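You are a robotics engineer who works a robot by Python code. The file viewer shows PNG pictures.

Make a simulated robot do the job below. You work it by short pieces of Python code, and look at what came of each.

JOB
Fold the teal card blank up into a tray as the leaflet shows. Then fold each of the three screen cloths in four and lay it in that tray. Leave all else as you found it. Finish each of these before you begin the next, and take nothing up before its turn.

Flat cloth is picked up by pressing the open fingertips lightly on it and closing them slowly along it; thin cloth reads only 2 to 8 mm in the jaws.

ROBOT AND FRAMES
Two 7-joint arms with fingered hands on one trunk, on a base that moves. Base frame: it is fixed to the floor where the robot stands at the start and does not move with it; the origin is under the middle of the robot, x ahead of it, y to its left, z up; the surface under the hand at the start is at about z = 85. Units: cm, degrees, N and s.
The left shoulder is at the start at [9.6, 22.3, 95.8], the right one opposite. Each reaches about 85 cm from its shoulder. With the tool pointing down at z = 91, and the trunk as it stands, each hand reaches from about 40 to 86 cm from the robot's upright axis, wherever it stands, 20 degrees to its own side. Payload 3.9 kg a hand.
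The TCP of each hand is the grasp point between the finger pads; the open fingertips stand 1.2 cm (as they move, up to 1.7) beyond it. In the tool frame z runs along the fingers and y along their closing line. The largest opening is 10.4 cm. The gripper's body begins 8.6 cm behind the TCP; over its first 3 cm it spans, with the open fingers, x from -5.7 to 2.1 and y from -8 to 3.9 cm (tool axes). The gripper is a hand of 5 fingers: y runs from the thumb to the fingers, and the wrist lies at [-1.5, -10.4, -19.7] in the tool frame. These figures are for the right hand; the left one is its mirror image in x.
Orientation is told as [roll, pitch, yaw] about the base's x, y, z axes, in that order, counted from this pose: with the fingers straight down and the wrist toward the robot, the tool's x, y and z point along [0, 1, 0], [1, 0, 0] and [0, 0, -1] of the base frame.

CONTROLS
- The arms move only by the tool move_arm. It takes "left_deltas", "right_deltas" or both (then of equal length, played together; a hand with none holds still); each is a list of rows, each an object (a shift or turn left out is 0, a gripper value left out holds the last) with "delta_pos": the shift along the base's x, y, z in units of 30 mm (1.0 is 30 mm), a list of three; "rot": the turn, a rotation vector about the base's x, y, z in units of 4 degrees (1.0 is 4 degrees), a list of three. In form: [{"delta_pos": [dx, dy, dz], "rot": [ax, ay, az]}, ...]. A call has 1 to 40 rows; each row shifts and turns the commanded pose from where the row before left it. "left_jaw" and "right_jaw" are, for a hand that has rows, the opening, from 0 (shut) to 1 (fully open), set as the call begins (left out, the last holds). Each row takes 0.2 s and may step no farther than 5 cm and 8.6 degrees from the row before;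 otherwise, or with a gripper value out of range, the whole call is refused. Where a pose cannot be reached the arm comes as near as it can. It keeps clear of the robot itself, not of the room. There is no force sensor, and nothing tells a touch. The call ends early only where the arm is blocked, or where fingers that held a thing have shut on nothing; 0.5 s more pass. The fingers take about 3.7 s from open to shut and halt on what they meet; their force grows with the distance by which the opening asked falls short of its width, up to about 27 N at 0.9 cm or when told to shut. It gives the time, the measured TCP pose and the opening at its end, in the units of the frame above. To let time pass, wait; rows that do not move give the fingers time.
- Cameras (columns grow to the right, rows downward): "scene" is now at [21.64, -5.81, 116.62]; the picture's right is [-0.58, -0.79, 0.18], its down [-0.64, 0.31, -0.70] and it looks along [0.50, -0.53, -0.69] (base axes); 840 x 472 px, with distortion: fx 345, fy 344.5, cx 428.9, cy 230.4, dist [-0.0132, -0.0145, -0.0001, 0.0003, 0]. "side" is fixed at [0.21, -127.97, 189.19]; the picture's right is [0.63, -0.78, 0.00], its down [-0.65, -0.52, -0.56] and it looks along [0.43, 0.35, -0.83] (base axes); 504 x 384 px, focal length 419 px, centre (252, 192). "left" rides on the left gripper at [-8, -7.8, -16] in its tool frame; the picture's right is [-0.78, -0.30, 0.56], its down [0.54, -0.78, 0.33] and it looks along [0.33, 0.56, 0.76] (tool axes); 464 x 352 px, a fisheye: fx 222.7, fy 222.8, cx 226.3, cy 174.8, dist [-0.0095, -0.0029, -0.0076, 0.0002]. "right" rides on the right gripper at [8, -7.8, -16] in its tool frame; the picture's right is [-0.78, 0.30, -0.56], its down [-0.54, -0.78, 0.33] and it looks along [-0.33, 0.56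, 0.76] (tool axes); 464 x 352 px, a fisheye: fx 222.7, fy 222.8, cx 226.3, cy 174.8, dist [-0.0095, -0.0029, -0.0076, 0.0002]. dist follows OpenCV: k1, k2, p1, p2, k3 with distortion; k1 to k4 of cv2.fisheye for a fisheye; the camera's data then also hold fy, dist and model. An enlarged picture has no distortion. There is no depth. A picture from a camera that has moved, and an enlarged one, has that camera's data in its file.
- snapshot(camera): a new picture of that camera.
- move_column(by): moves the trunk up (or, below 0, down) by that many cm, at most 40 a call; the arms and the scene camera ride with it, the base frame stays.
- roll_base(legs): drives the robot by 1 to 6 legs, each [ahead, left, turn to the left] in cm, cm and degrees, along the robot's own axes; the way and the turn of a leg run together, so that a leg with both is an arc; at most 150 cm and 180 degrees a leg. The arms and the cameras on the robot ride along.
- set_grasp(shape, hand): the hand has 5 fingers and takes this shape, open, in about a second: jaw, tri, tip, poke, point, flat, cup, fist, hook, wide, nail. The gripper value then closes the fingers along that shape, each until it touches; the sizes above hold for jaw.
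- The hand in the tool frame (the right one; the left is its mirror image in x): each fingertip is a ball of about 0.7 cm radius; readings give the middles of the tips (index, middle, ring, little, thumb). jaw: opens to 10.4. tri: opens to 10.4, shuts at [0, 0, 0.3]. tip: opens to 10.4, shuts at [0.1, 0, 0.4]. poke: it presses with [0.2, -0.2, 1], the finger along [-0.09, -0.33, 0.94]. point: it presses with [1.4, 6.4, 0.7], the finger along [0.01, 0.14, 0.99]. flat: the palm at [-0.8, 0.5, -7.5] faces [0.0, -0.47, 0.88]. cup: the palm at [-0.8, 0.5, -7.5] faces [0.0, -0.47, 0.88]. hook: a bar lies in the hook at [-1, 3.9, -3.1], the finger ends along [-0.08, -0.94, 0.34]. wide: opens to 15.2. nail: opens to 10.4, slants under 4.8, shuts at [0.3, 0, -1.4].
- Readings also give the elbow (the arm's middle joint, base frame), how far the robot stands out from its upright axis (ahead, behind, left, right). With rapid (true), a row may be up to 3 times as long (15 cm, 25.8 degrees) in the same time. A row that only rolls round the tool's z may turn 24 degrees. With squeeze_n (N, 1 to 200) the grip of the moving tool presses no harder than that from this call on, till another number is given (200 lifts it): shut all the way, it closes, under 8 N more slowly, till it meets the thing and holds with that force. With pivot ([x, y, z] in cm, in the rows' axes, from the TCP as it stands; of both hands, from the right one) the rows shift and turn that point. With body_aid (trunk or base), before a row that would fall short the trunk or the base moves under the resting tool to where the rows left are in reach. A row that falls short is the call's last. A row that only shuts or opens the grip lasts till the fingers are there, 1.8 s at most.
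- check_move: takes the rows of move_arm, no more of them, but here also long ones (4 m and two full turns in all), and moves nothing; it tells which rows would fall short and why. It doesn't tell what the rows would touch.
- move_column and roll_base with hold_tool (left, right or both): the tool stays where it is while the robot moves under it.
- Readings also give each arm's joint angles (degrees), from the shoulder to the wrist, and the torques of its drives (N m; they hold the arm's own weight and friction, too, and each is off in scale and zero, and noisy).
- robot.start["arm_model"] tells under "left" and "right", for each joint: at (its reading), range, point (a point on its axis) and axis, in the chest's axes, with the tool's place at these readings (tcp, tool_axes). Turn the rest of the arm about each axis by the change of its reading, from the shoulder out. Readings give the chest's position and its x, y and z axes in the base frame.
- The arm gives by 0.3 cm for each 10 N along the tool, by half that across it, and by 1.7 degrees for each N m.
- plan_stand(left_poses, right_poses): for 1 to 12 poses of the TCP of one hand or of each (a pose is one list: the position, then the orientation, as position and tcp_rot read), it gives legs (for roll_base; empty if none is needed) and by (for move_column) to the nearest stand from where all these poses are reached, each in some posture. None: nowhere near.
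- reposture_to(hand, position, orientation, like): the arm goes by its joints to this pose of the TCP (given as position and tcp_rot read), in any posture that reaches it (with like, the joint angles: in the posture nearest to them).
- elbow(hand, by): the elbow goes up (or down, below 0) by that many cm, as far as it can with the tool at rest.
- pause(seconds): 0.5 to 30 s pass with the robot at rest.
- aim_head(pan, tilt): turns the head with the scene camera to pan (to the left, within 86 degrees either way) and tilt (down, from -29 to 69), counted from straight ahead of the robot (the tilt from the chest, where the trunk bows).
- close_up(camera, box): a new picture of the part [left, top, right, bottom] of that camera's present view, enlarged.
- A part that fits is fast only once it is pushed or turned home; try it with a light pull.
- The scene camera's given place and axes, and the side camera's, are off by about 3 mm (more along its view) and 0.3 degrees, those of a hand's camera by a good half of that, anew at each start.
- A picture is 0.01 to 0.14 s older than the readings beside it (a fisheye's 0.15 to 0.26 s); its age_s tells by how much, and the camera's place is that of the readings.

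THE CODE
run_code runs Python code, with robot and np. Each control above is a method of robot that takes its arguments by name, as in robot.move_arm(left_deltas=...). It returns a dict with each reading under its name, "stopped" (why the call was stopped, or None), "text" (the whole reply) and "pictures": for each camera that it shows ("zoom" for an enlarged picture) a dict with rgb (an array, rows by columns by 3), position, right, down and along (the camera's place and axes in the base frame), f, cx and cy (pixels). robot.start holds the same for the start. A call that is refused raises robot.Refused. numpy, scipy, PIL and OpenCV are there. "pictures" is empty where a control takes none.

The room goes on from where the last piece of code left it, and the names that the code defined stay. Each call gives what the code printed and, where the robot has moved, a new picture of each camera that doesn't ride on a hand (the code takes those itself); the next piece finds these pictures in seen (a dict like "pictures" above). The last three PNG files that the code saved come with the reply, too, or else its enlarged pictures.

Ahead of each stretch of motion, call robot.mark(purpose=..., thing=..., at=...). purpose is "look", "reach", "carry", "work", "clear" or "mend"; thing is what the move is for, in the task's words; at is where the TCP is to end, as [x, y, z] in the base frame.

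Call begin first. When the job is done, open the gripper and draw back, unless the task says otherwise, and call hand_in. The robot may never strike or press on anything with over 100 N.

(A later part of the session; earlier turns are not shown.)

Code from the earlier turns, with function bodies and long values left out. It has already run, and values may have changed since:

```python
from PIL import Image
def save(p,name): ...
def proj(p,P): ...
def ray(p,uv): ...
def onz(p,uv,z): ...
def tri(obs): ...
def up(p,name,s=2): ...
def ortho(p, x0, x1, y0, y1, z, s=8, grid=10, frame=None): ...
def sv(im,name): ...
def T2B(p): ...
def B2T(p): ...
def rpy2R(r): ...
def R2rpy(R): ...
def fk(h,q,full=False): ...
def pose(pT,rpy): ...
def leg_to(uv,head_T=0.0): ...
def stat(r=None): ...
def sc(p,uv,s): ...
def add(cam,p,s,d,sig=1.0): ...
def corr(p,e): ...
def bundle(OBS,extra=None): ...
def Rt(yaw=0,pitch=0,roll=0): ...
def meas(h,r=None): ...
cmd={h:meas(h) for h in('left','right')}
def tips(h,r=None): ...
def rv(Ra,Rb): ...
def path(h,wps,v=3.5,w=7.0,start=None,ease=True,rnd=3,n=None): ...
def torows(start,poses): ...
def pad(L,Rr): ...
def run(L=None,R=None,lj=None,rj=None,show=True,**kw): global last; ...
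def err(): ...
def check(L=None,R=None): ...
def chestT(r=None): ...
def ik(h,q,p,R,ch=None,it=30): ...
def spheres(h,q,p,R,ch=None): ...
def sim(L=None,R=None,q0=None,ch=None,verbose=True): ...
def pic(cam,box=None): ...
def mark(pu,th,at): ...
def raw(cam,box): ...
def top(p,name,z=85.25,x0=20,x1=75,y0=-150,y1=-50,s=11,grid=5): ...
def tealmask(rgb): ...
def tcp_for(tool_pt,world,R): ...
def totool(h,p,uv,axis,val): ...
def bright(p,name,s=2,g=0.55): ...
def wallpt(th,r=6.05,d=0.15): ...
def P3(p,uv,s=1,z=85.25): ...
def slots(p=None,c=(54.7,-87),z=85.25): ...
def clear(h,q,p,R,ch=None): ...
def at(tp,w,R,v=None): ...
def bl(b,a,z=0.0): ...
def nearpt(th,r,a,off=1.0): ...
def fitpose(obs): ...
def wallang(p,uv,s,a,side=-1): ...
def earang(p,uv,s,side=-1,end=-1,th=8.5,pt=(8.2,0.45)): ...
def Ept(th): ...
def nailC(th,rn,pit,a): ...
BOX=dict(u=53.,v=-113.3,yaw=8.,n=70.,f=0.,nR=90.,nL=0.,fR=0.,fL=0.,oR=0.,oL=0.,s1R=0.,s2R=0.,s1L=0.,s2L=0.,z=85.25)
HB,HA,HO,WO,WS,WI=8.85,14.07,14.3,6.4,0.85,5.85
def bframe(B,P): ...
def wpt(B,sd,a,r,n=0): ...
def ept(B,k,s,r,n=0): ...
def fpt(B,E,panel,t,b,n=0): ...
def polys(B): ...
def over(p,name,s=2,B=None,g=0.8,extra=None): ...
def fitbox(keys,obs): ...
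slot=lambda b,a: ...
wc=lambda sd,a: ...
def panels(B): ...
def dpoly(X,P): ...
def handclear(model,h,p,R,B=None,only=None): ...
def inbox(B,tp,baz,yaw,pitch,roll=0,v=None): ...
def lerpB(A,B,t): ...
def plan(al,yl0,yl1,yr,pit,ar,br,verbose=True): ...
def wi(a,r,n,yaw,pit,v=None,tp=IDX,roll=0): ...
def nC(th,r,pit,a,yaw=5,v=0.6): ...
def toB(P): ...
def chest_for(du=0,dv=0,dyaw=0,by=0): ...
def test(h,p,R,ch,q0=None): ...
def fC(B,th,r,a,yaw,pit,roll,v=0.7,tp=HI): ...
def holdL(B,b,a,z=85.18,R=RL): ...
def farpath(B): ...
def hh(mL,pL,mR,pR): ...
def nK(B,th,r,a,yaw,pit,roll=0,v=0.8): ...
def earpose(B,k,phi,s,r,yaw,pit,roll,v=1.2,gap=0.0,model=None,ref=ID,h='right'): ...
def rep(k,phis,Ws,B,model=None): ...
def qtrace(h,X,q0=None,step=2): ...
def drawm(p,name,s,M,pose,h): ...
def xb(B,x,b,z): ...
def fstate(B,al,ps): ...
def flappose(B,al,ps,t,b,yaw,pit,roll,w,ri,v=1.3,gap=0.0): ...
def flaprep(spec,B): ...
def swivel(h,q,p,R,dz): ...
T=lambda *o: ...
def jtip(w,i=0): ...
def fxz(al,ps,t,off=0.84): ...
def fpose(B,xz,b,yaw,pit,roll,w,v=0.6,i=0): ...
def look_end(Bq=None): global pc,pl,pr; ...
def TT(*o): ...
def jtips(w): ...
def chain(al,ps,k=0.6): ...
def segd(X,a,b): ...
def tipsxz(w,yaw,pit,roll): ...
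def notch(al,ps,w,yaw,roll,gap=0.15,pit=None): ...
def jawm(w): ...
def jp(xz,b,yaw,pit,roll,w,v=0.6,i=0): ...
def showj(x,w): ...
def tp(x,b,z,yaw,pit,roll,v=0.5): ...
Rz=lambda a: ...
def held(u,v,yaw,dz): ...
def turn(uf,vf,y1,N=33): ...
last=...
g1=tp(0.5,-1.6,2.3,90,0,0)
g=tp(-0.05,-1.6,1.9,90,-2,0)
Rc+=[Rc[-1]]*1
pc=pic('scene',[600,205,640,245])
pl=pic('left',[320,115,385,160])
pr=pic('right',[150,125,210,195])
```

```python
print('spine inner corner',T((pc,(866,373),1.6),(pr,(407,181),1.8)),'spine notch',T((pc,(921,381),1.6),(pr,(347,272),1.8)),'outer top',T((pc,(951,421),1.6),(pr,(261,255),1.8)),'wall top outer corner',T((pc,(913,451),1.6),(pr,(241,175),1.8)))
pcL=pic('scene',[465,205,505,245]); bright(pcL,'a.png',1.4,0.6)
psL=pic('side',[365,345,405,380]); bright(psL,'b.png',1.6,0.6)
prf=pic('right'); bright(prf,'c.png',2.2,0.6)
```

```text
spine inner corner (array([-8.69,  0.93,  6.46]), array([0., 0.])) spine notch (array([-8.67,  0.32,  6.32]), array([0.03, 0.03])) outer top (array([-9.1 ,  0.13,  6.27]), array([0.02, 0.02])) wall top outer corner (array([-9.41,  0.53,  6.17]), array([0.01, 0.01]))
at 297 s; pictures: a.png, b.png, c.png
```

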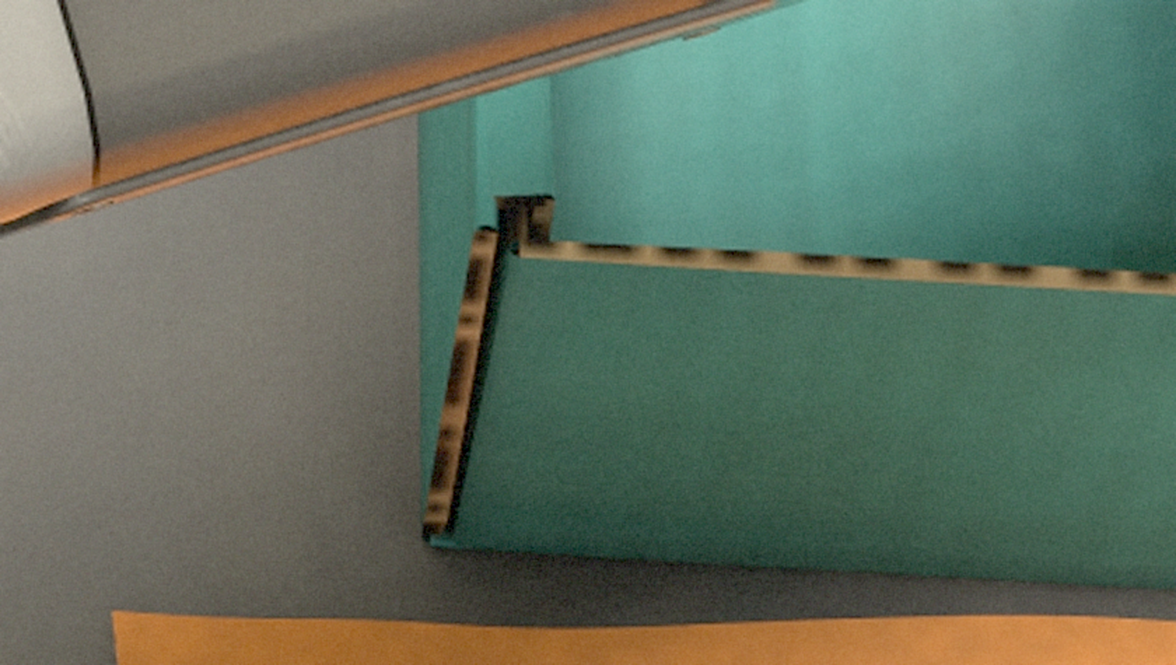

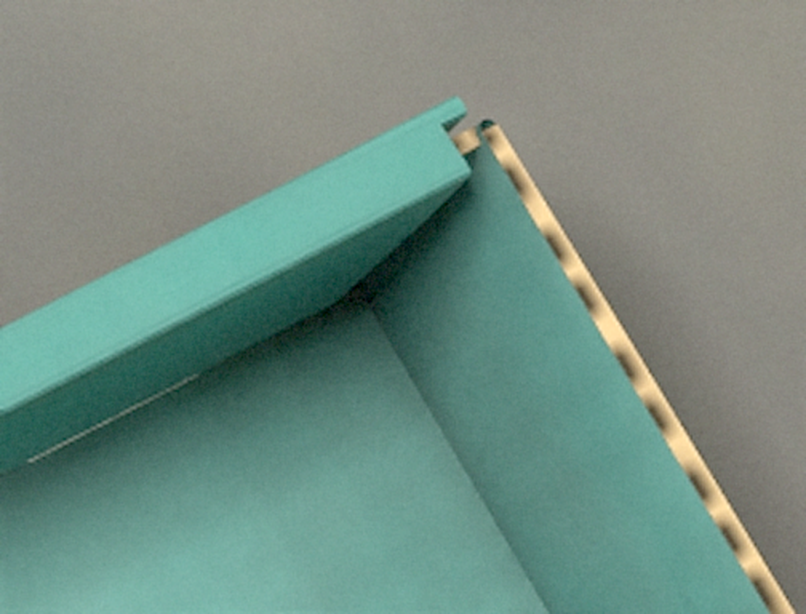

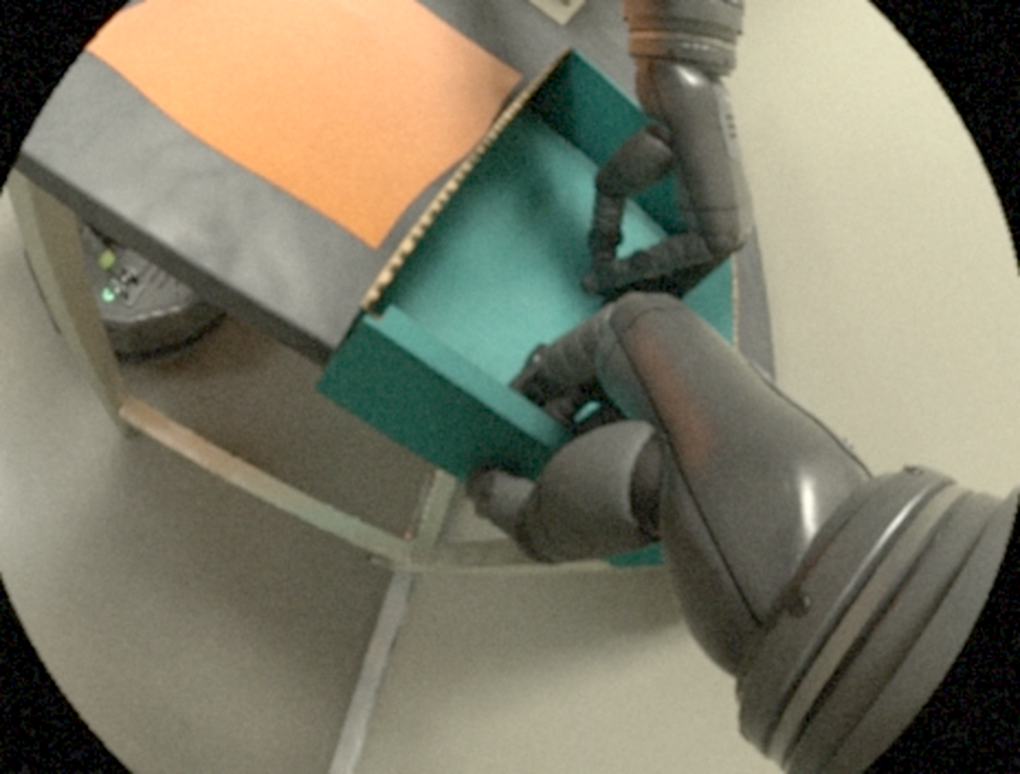

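```python
g=tp(0.05,-1.6,1.3,90,-10,0)
Rc=path('right',[(g[0],g[1],0.2)],w=2.3,rnd=1); Rc+=[Rc[-1]]*1; print(len(Rc))
run(None,Rc,rj=0.0)
pc=pic('scene',[600,205,640,245]); bright(pc,'a.png',1.6,0.7)
pl=pic('left',[330,110,395,155]); bright(pl,'c.png',2.2,0.7)
pr=pic('right',[150,115,220,195]); bright(pr,'b.png',1.8,0.7)
print(last['right_fingertips']); print(toB(tips('right'))+[0,HO,0])
```

```text
5
t 298.3 chest [-17.12 -93.93 122.29]
  left [  41.91 -117.2    86.29] err [ 0.01 -0.12  1.19] [-0.54 -0.73 -0.16] w 0.41 elb [ 15.15 -84.09 110.8 ] q [ 69 -19 -92  40  37 -41  50] tq [ 5.82 -0.19 -0.45  1.57]
  right [  37.67 -132.49   87.43] err [-0.24  0.04  0.98] [ 0.67 -0.54  0.14] w 1.12 elb [   8.63 -136.42  107.9 ] q [ 53  40 -34  53  78 -93 -88] tq [9.03 3.   1.36 1.96]
[[0.44, 1.35, 0.3], [-1.02, 1.32, 0.15], [-2.7, 1.48, -0.08], [-4.23, 1.1, -1.23], [-0.07, -0.72, 0.19]]
[[-1.98  1.36  1.66]
 [-0.52  1.36  1.83]
 [ 1.15  1.56  2.04]
 [ 2.67  1.37  3.25]
 [-1.47 -0.66  2.11]]
at 298 s; pictures: scene, side, a.png, c.png, b.png
```

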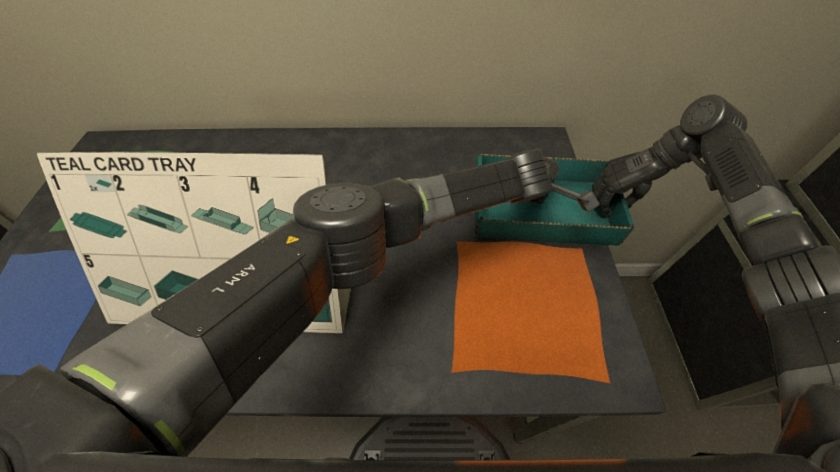

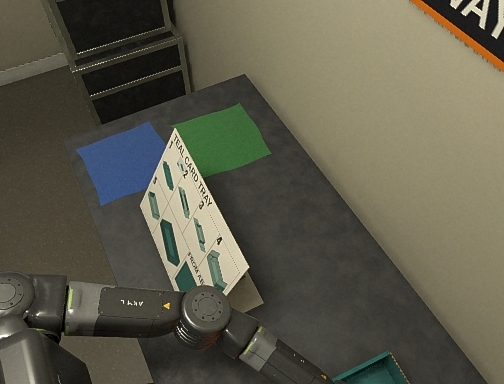

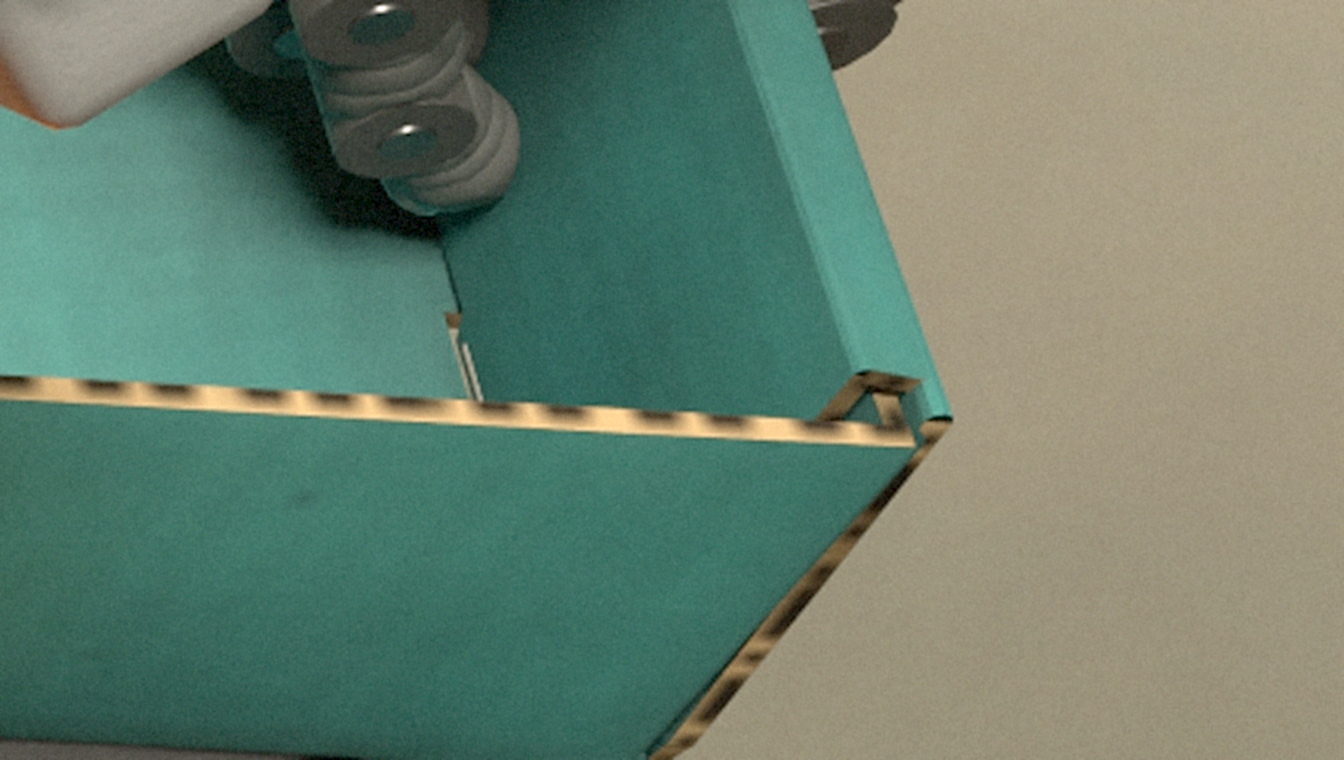

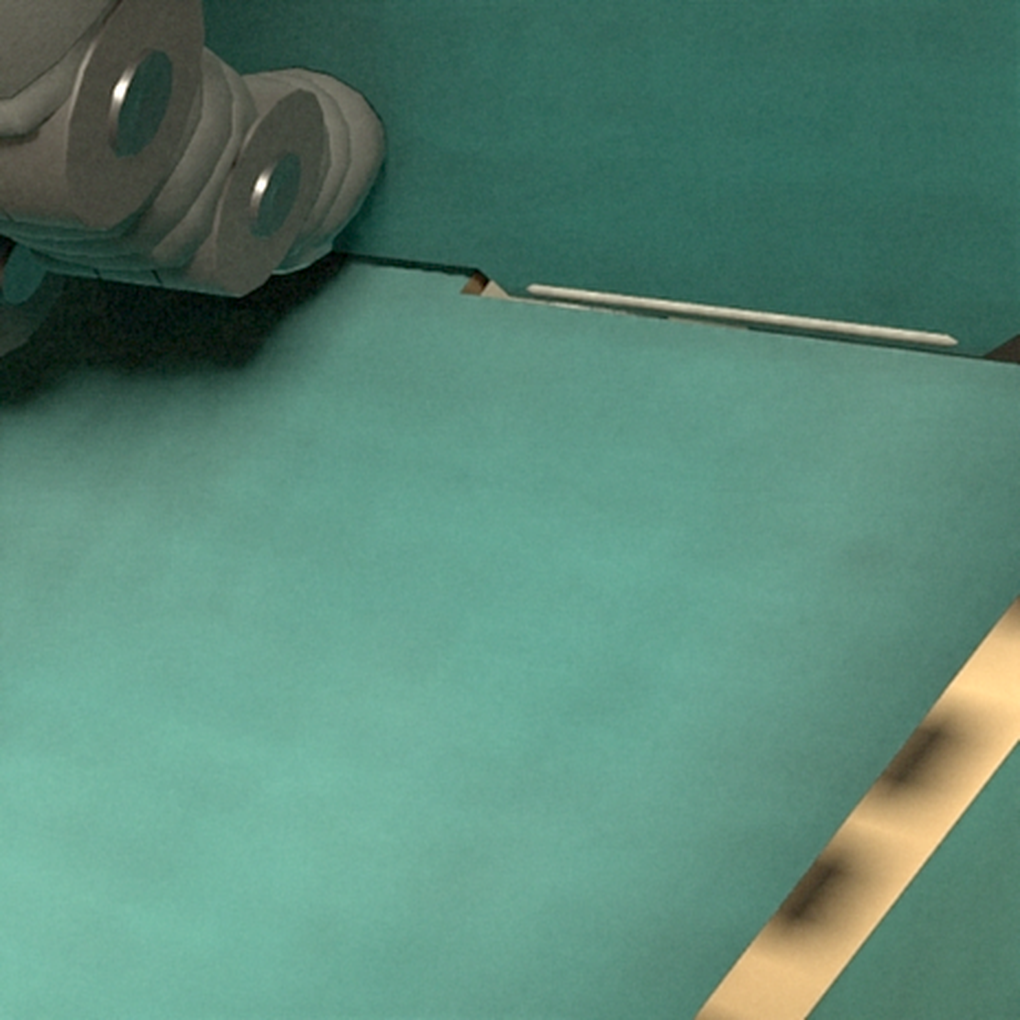

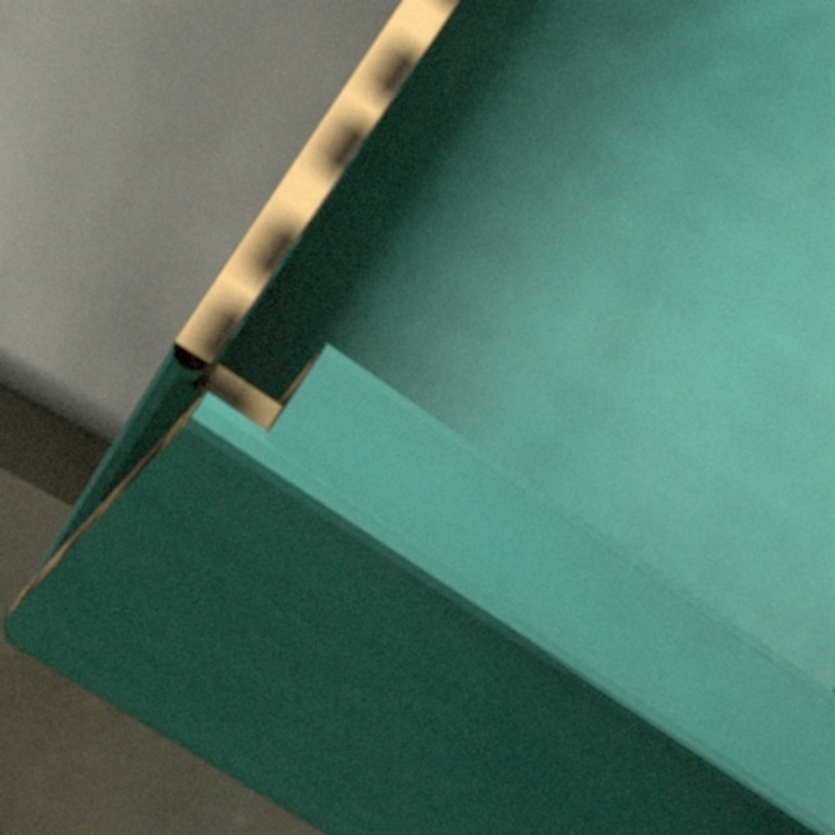

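```python
print('R spine inner',T((pc,(865,372),1.6),(pr,(327,345),1.8)),'notch',T((pc,(921,379),1.6),(pr,(270,432),1.8)))
f=lambda p,uv,s,z=0:np.round(toB(P3(p,uv,s,85.25+z))[0]+[0,HO,0],2)
print('left cam: rim corner',f(pl,(462,293),2.2),'shoulder ray at z=0,.2,.35',[f(pl,(481,270),2.2,z) for z in (0,.2,.35)],'tip',[f(pl,(508,295),2.2,z) for z in (-.2,0,.1)],'strip',[f(pl,(529,289),2.2,z) for z in (0,.1,.2)])
print('scene: rim corner',f(pc,(445,313),1.6),'shoulder',[f(pc,(461,312),1.6,z) for z in (0,.2,.35)],'strip',[f(pc,(465,344),1.6,z) for z in (0,.1,.2)])
print(B2T(pl['position']),B2T(pc['position']),B2T(psL['position']))
# left end, single views
for z in (6.1,6.2,6.3,6.4,6.5):
    print(z,'side: notch',f(psL,(441,125),1.6,z),'B',f(psL,(470,174),1.6,z),' scene: notch',f(pcL,(497,197),1.4,z),'B',f(pcL,(553,196),1.4,z))
psL2=pic('side',[362,362,386,380]); bright(psL2,'b.png',1.6,0.6)
prL=pic('right',[225,35,290,95]); bright(prL,'a.png',1.8,0.5)
```

```text
R spine inner (array([-8.67,  0.93,  6.42]), array([0.02, 0.02])) notch (array([-8.64,  0.31,  6.29]), array([0.01, 0.01]))
left cam: rim corner [-2.76  1.09  0.  ] shoulder ray at z=0,.2,.35 [array([-2.77,  0.85,  0.  ]), array([-2.88,  1.01,  0.2 ]), array([-2.97,  1.13,  0.35])] tip [array([-2.98,  0.9 , -0.2 ]), array([-3.09,  1.05,  0.  ]), array([-3.14,  1.13,  0.1 ])] strip [array([-3.2 ,  0.97,  0.  ]), array([-3.25,  1.05,  0.1 ]), array([-3.3 ,  1.13,  0.2 ])]
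scene: rim corner [-3.06  1.02  0.  ] shoulder [array([-3.04,  0.84,  0.  ]), array([-3.2 ,  0.96,  0.2 ]), array([-3.32,  1.05,  0.35])] strip [array([-3.49,  0.9 ,  0.  ]), array([-3.57,  0.96,  0.1 ]), array([-3.65,  1.02,  0.2 ])]
[  28.75 -118.78  100.87] [ -7.61 -93.99 142.83] [  11.73 -110.18  189.82]
6.1 side: notch [ 8.21 28.72  6.1 ] B [ 8.21 28.07  6.1 ]  scene: notch [-8.41 28.73  6.1 ] B [-8.36 28.09  6.1 ]
6.2 side: notch [ 8.18 28.71  6.2 ] B [ 8.17 28.06  6.2 ]  scene: notch [-8.49 28.74  6.2 ] B [-8.44 28.1   6.2 ]
6.3 side: notch [ 8.14 28.71  6.3 ] B [ 8.13 28.05  6.3 ]  scene: notch [-8.57 28.75  6.3 ] B [-8.52 28.12  6.3 ]
6.4 side: notch [ 8.1 28.7  6.4] B [ 8.09 28.04  6.4 ]  scene: notch [-8.65 28.77  6.4 ] B [-8.6  28.13  6.4 ]
6.5 side: notch [ 8.06 28.69  6.5 ] B [ 8.06 28.04  6.5 ]  scene: notch [-8.73 28.78  6.5 ] B [-8.67 28.15  6.5 ]
at 298 s; pictures: b.png, a.png
```

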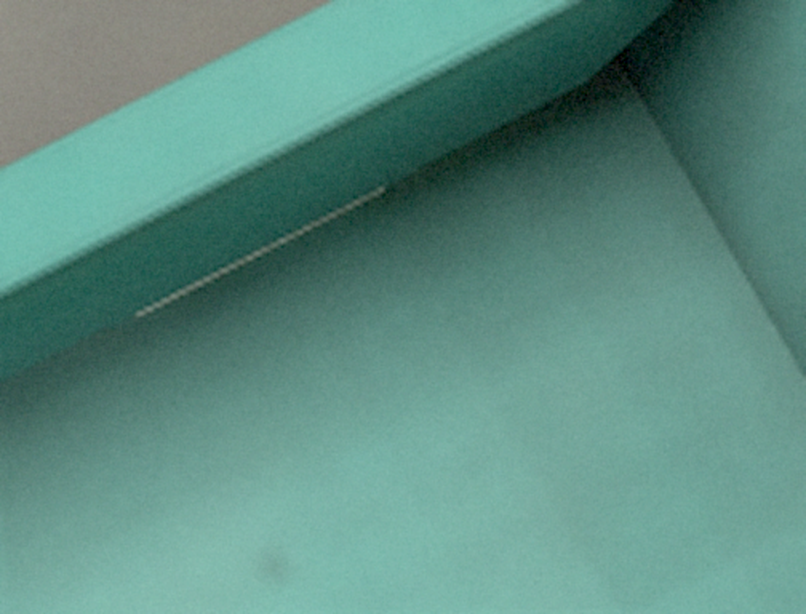

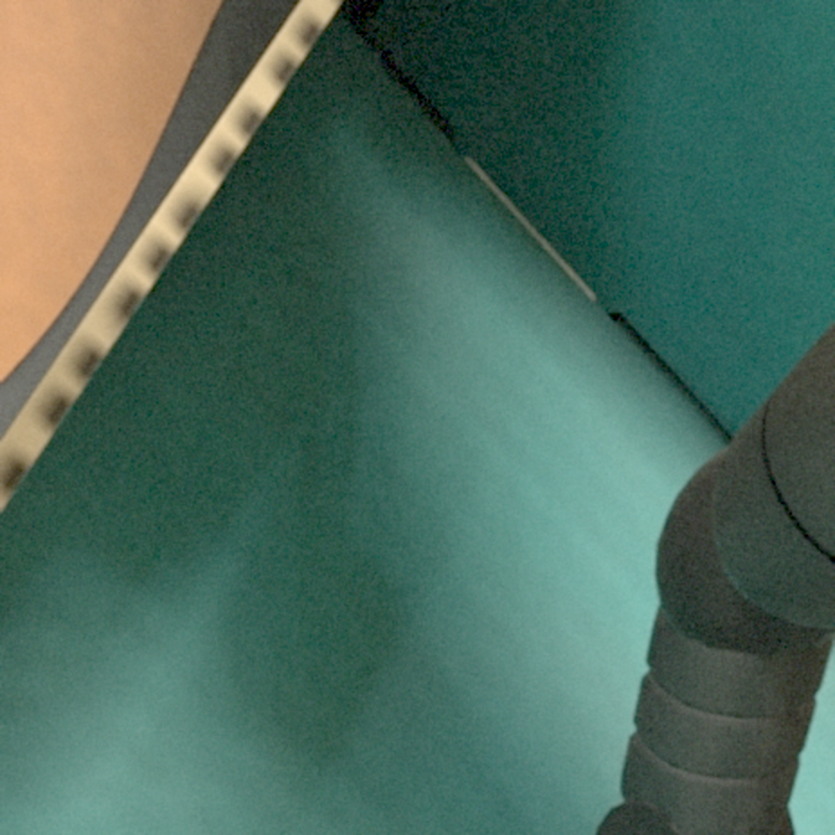

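```python
g=tp(0.05,-1.6,0.85,90,-10,0)
Rc=[cmd['right']]*2+path('right',[(g[0],g[1],0.15)],w=2.3,rnd=1); print(len(Rc))
run(None,Rc,rj=0.0,squeeze_n=12)
pc=pic('scene',[600,205,640,245]); bright(pc,'a.png',1.6,0.7)
pl=pic('left',[330,110,395,155]); bright(pl,'c.png',2.2,0.7)
pr=pic('right',[150,105,220,190]); bright(pr,'b.png',1.8,0.7)
print(last['right_fingertips']); print(toB(tips('right'))+[0,HO,0])
```

```text
6
t 300.1 chest [-17.05 -93.95 122.28]
  left [  41.89 -117.24   86.29] err [-0.01 -0.17  1.19] [-0.4  -0.69 -0.24] w 0.54 elb [ 15.15 -84.09 110.9 ] q [ 69 -19 -92  40  37 -41  50] tq [ 5.62  0.28 -0.61  1.29]
  right [  37.76 -132.45   86.79] err [-0.15  0.08  0.79] [ 0.36 -0.62  0.06] w 1.21 elb [   8.59 -136.33  107.7 ] q [ 53  40 -34  52  78 -92 -88] tq [10.84  4.08  1.94  1.71]
[[0.59, 1.25, 0.3], [-0.98, 1.27, 0.18], [-2.85, 1.42, -0.02], [-4.19, 1.22, -1.2], [0.01, -0.77, 0.19]]
[[-2.04  1.3   1.03]
 [-0.47  1.35  1.16]
 [ 1.4   1.53  1.35]
 [ 2.72  1.53  2.56]
 [-1.46 -0.67  1.48]]
at 300 s; pictures: scene, side, a.png, c.png, b.png
```

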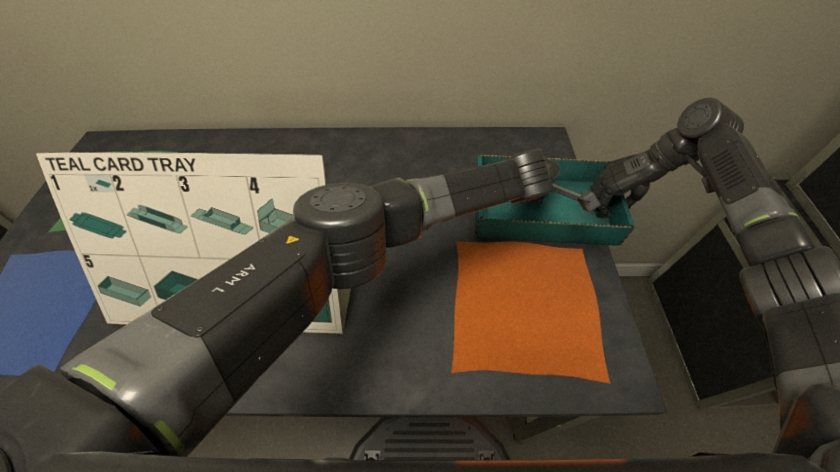

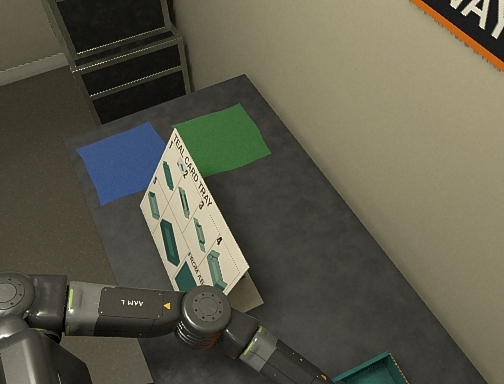

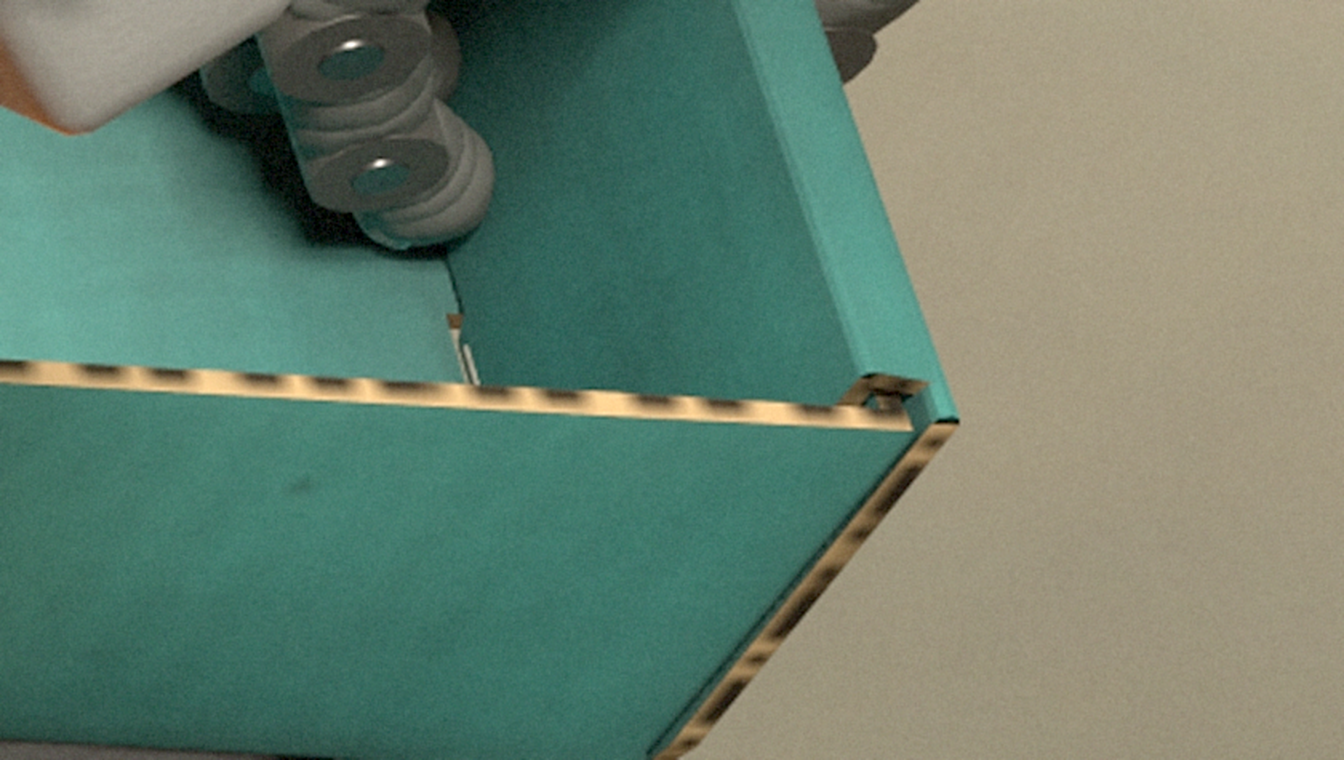

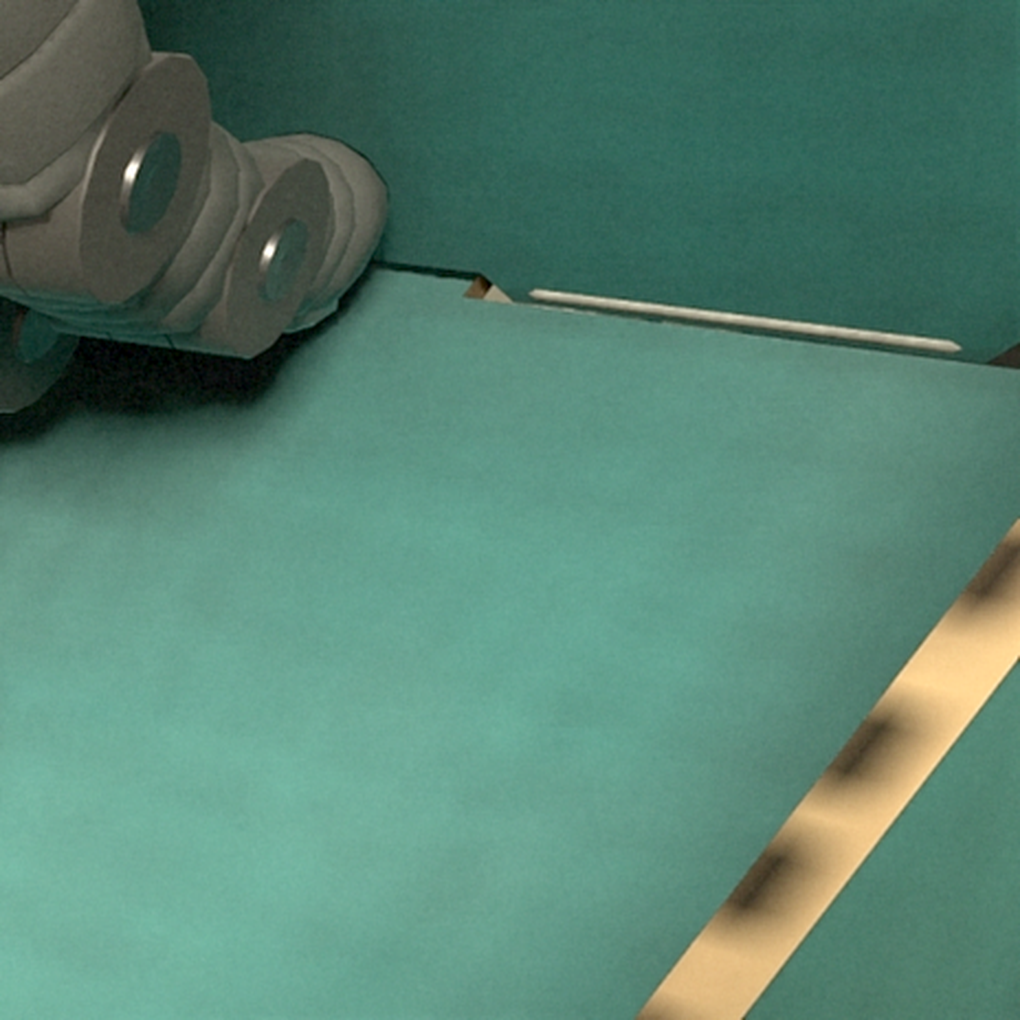

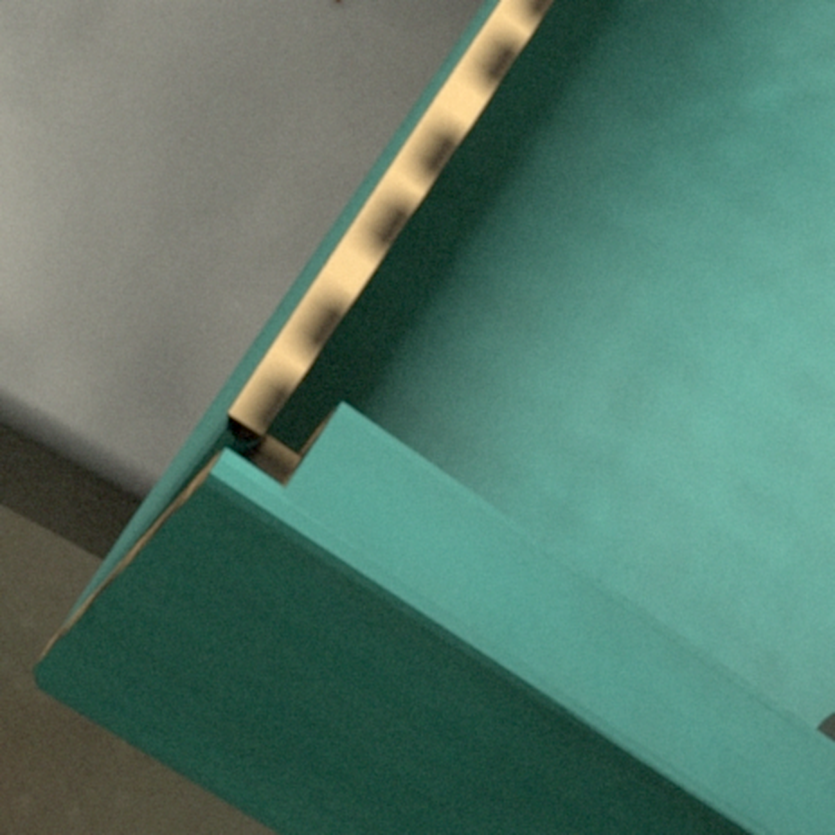

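```python
ims=[]
for nm in ['zA','zB','zC','zD','zE','z1','z2','z3','z4','z5','z6','z7']:
    o=globals()[nm]
    try:
        a=o['rgb'] if 'rgb' in o else o['pictures']['zoom']['rgb']
        im=Image.fromarray(np.asarray(a)); im.thumbnail((400,260)); ims.append((nm,im))
    except Exception as e: print(nm,type(o),e)
W_=Image.new('RGB',(1600,780))
for i,(nm,im) in enumerate(ims): W_.paste(im,((i%4)*400,(i//4)*260)); print(i,nm)
W_.save('a.png')
```

```text
0 zA
1 zB
2 zC
3 zD
4 zE
5 z1
6 z2
7 z3
8 z4
9 z5
10 z6
11 z7
at 300 s; pictures: a.png
```

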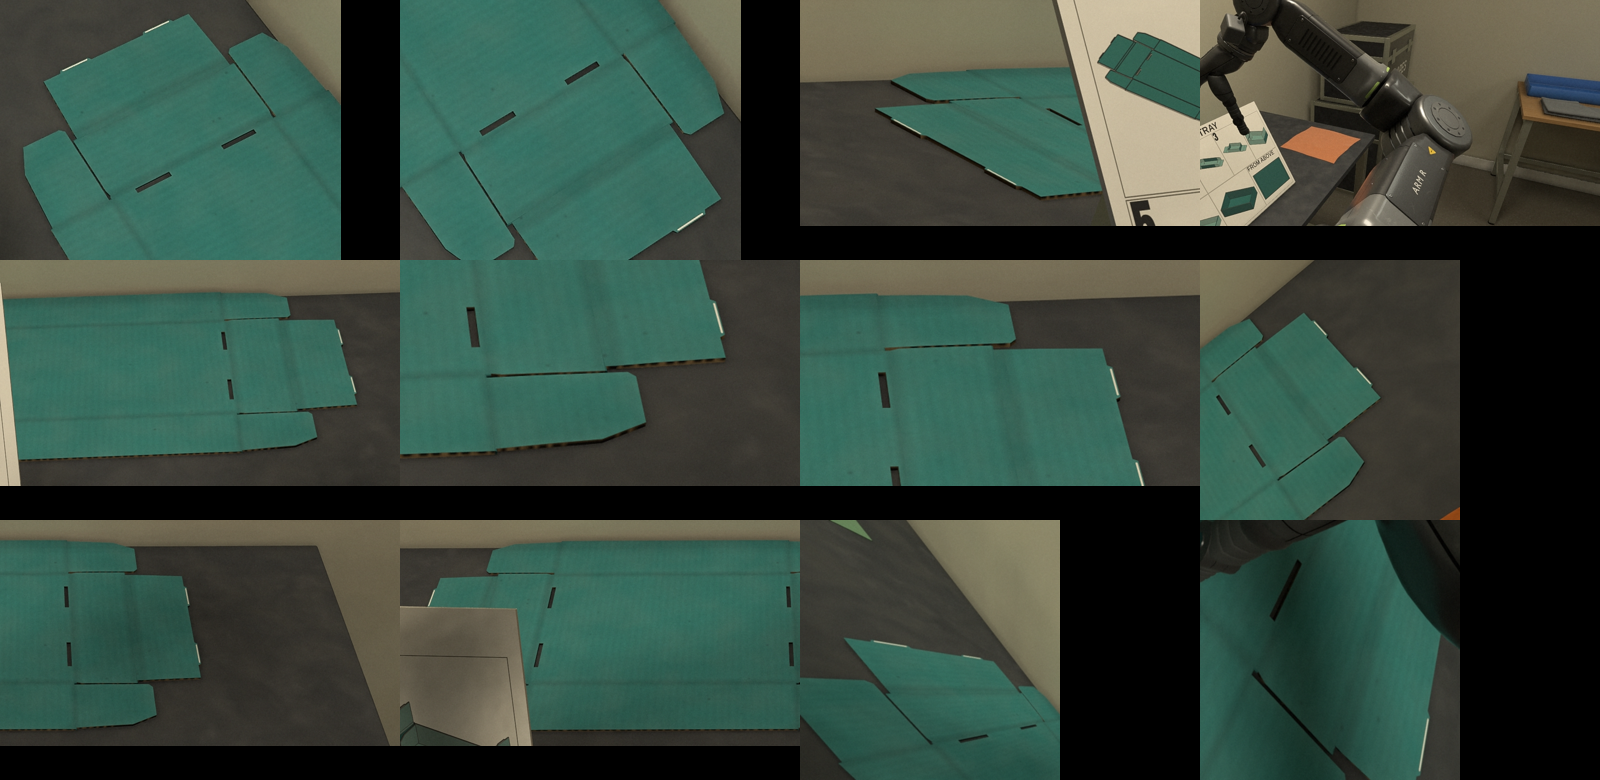

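```python
mark('clear','teal card blank (inner wall of the second end)',tp(0.4,-1.6,2.3,90,-6,0)[0])
g=tp(0.1,-1.6,1.65,90,-10,0)
Rc=path('right',[(g[0],g[1],0.4)],rnd=1)
run(None,Rc,show=False)
g=tp(0.35,-1.6,1.8,90,-9,0)
run(None,[cmd['right']]*2+path('right',[(g[0],g[1],0.15)],rnd=1),rj=0.22)
pc=pic('scene',[600,205,640,245]); bright(pc,'a.png',1.6,0.7)
pl=pic('left',[330,110,395,155]); bright(pl,'c.png',2.2,0.7)
pl2=pic('left',[230,50,440,190]); bright(pl2,'b.png',1.8,0.7)
print(last['right_fingertips']); print(toB(tips('right'))+[0,HO,0])
```

```text
t 303.4 chest [-16.92 -94.08 122.28]
  left [  41.89 -117.37   86.2 ] err [-0.01 -0.3   1.1 ] [-0.27 -0.65 -0.32] w 0.0 elb [ 15.15 -84.09 110.8 ] q [ 69 -19 -92  40  37 -41  50] tq [ 5.94  0.52 -0.49  0.19]
  right [  37.74 -132.28   86.99] err [-0.19 -0.04  0.04] [-0.01 -0.2   0.19] w 2.35 elb [   8.59 -136.33  107.7 ] q [ 53  40 -34  52  78 -92 -88] tq [15.26  5.83  4.    3.58]
[[0.63, 1.8, 0.44], [-1.06, 1.88, 0.37], [-2.8, 1.94, 0.05], [-4.3, 2.11, -1.22], [-0.05, -1.91, 0.32]]
[[-2.12  2.    1.02]
 [-0.43  2.1   1.08]
 [ 1.31  2.21  1.4 ]
 [ 2.8   2.59  2.63]
 [-1.43 -1.64  1.72]]
at 303 s; pictures: scene, side, a.png, c.png, b.png
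```

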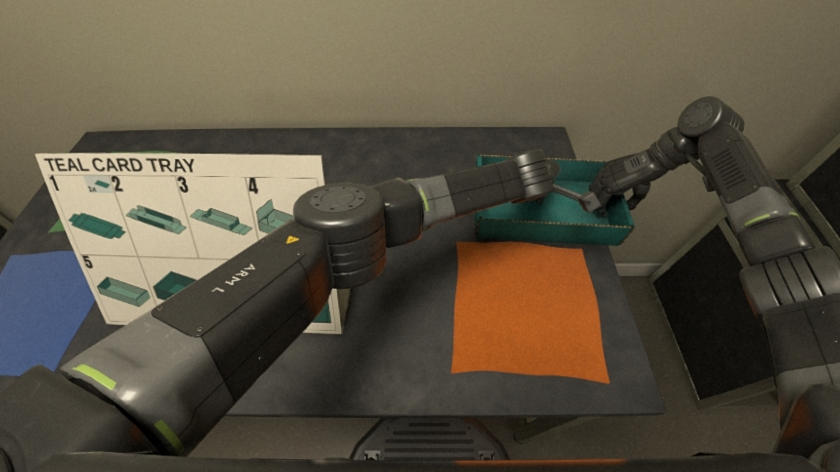

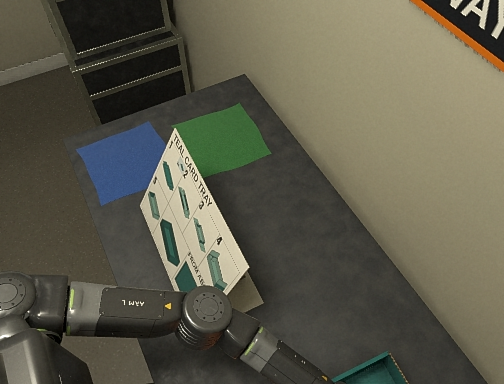

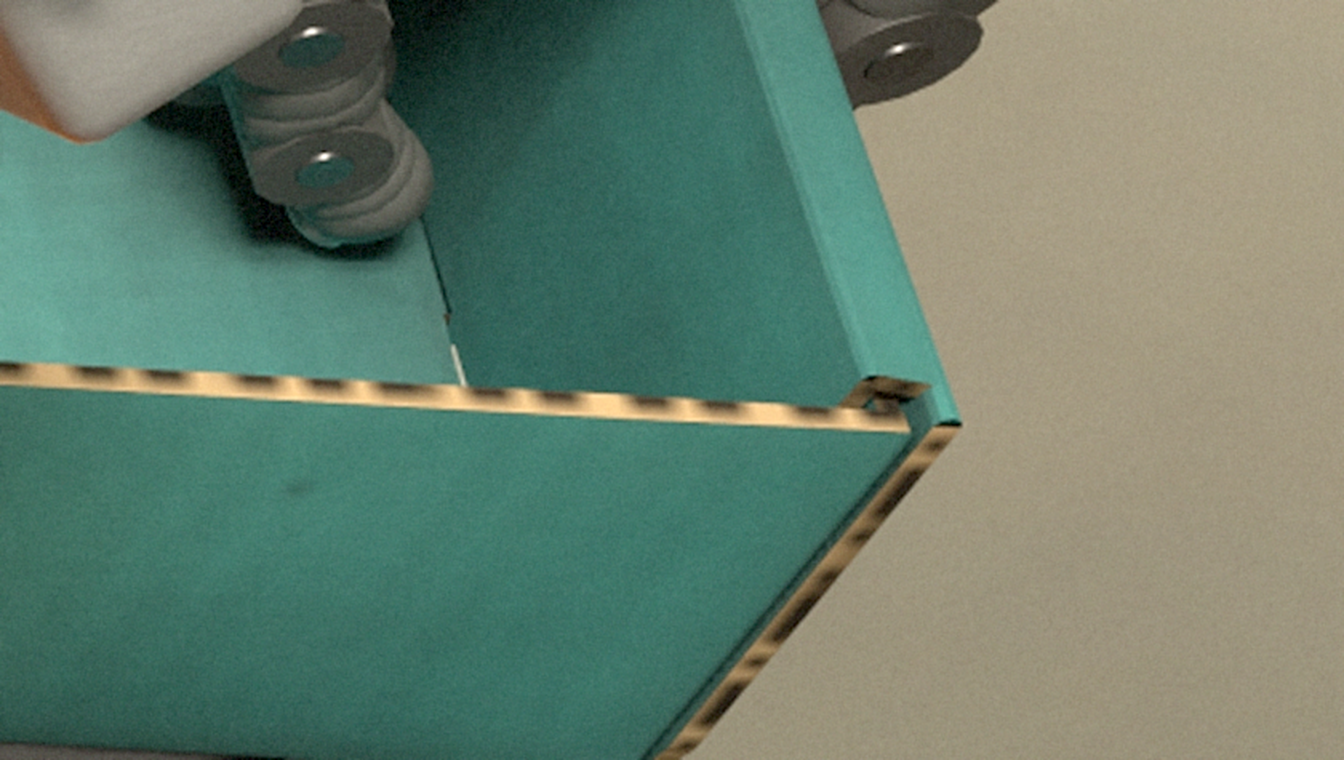

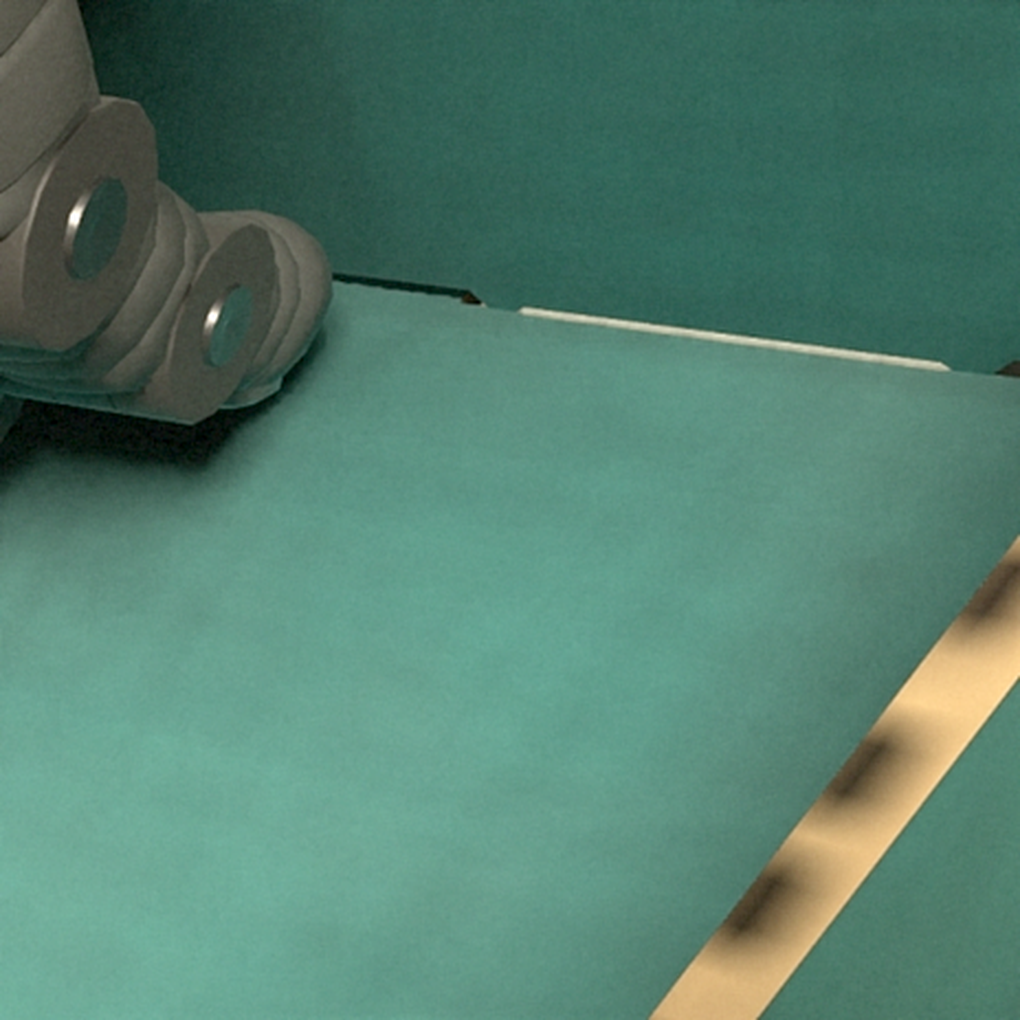

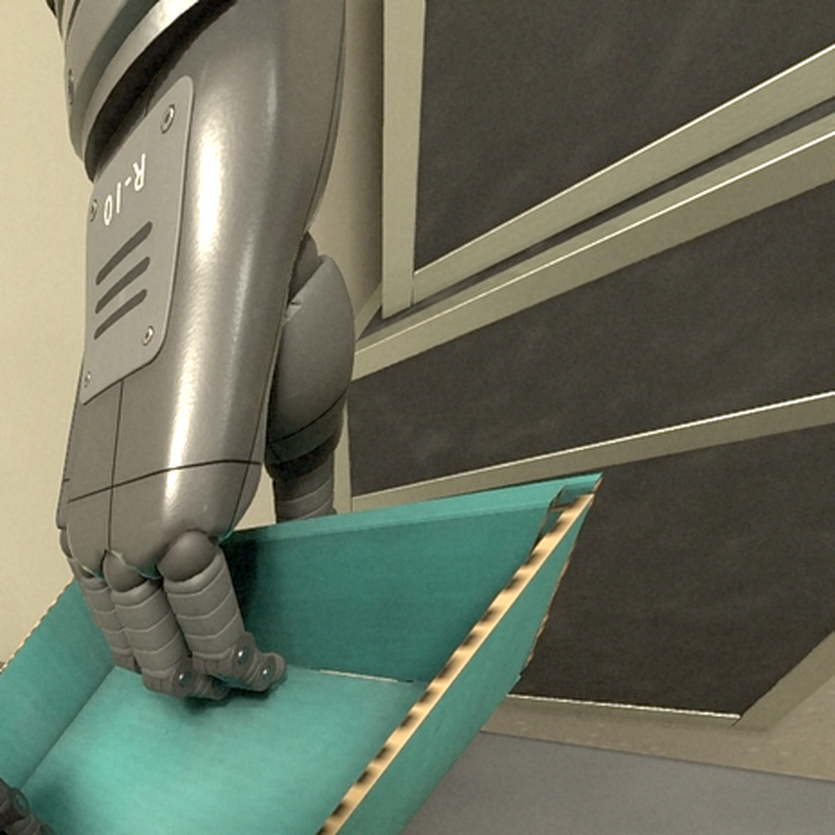

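```python
ft=np.array(last['right_fingertips']); tipc=0.5*(ft[0]+ft[1])
def toppose(x,z,b=0.0,pit=0): 
    p,R=at(tipc,xb(BOX,x,b,z),Rt(BOX['yaw']+90,pit,0)); return (p+np.array([0.2,-0.05,0]),R)
mark('work','teal card blank (top of the second inner wall)',toppose(0.7,6.3)[0])
Rc=path('right',[toppose(2.15,4.5,-0.9,-5)+(1.6,),toppose(2.05,7.6,-0.4,-2)+(1.6,),toppose(0.75,7.7)+(0.8,),toppose(0.72,7.1)+(0.4,),toppose(0.72,6.3)+(0.25,)],rnd=1)
Rc+=[Rc[-1]]; print(len(Rc))
run(None,Rc,squeeze_n=200)
pc=pic('scene',[600,205,640,245]); bright(pc,'a.png',1.6,0.7)
pl=pic('left',[330,110,395,155]); bright(pl,'c.png',2.2,0.7)
pl2=pic('left',[230,50,440,190]); bright(pl2,'b.png',1.8,0.7)
print(last['right_fingertips']); print(toB(tips('right'))+[0,HO,0])
```

```text
12
t 306.3 chest [-17.01 -93.96 122.29]
  left [  42.03 -117.26   86.3 ] err [ 0.12 -0.18  1.2 ] [-0.45 -0.78 -0.24] w 0.14 elb [ 15.15 -84.09 110.9 ] q [ 69 -19 -92  40  37 -41  50] tq [ 4.37 -0.31 -0.9   1.93]
  right [  38.96 -133.76   92.77] err [-0.15  0.07  0.81] [ 0.59 -0.14  0.26] w 2.33 elb [  10.81 -135.93  111.  ] q [  61   39  -30   40   83 -100  -94] tq [10.26  3.6   0.6   1.42]
[[0.59, 1.72, 0.26], [-1.06, 1.88, 0.37], [-2.8, 1.94, 0.05], [-4.3, 2.11, -1.22], [-0.05, -1.91, 0.32]]
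[[-0.76  0.63  7.28]
 [ 0.89  0.79  7.17]
 [ 2.63  0.86  7.5 ]
 [ 4.13  1.02  8.77]
 [-0.1  -3.    7.18]]
at 307 s; pictures: scene, side, a.png, c.png, b.png
```

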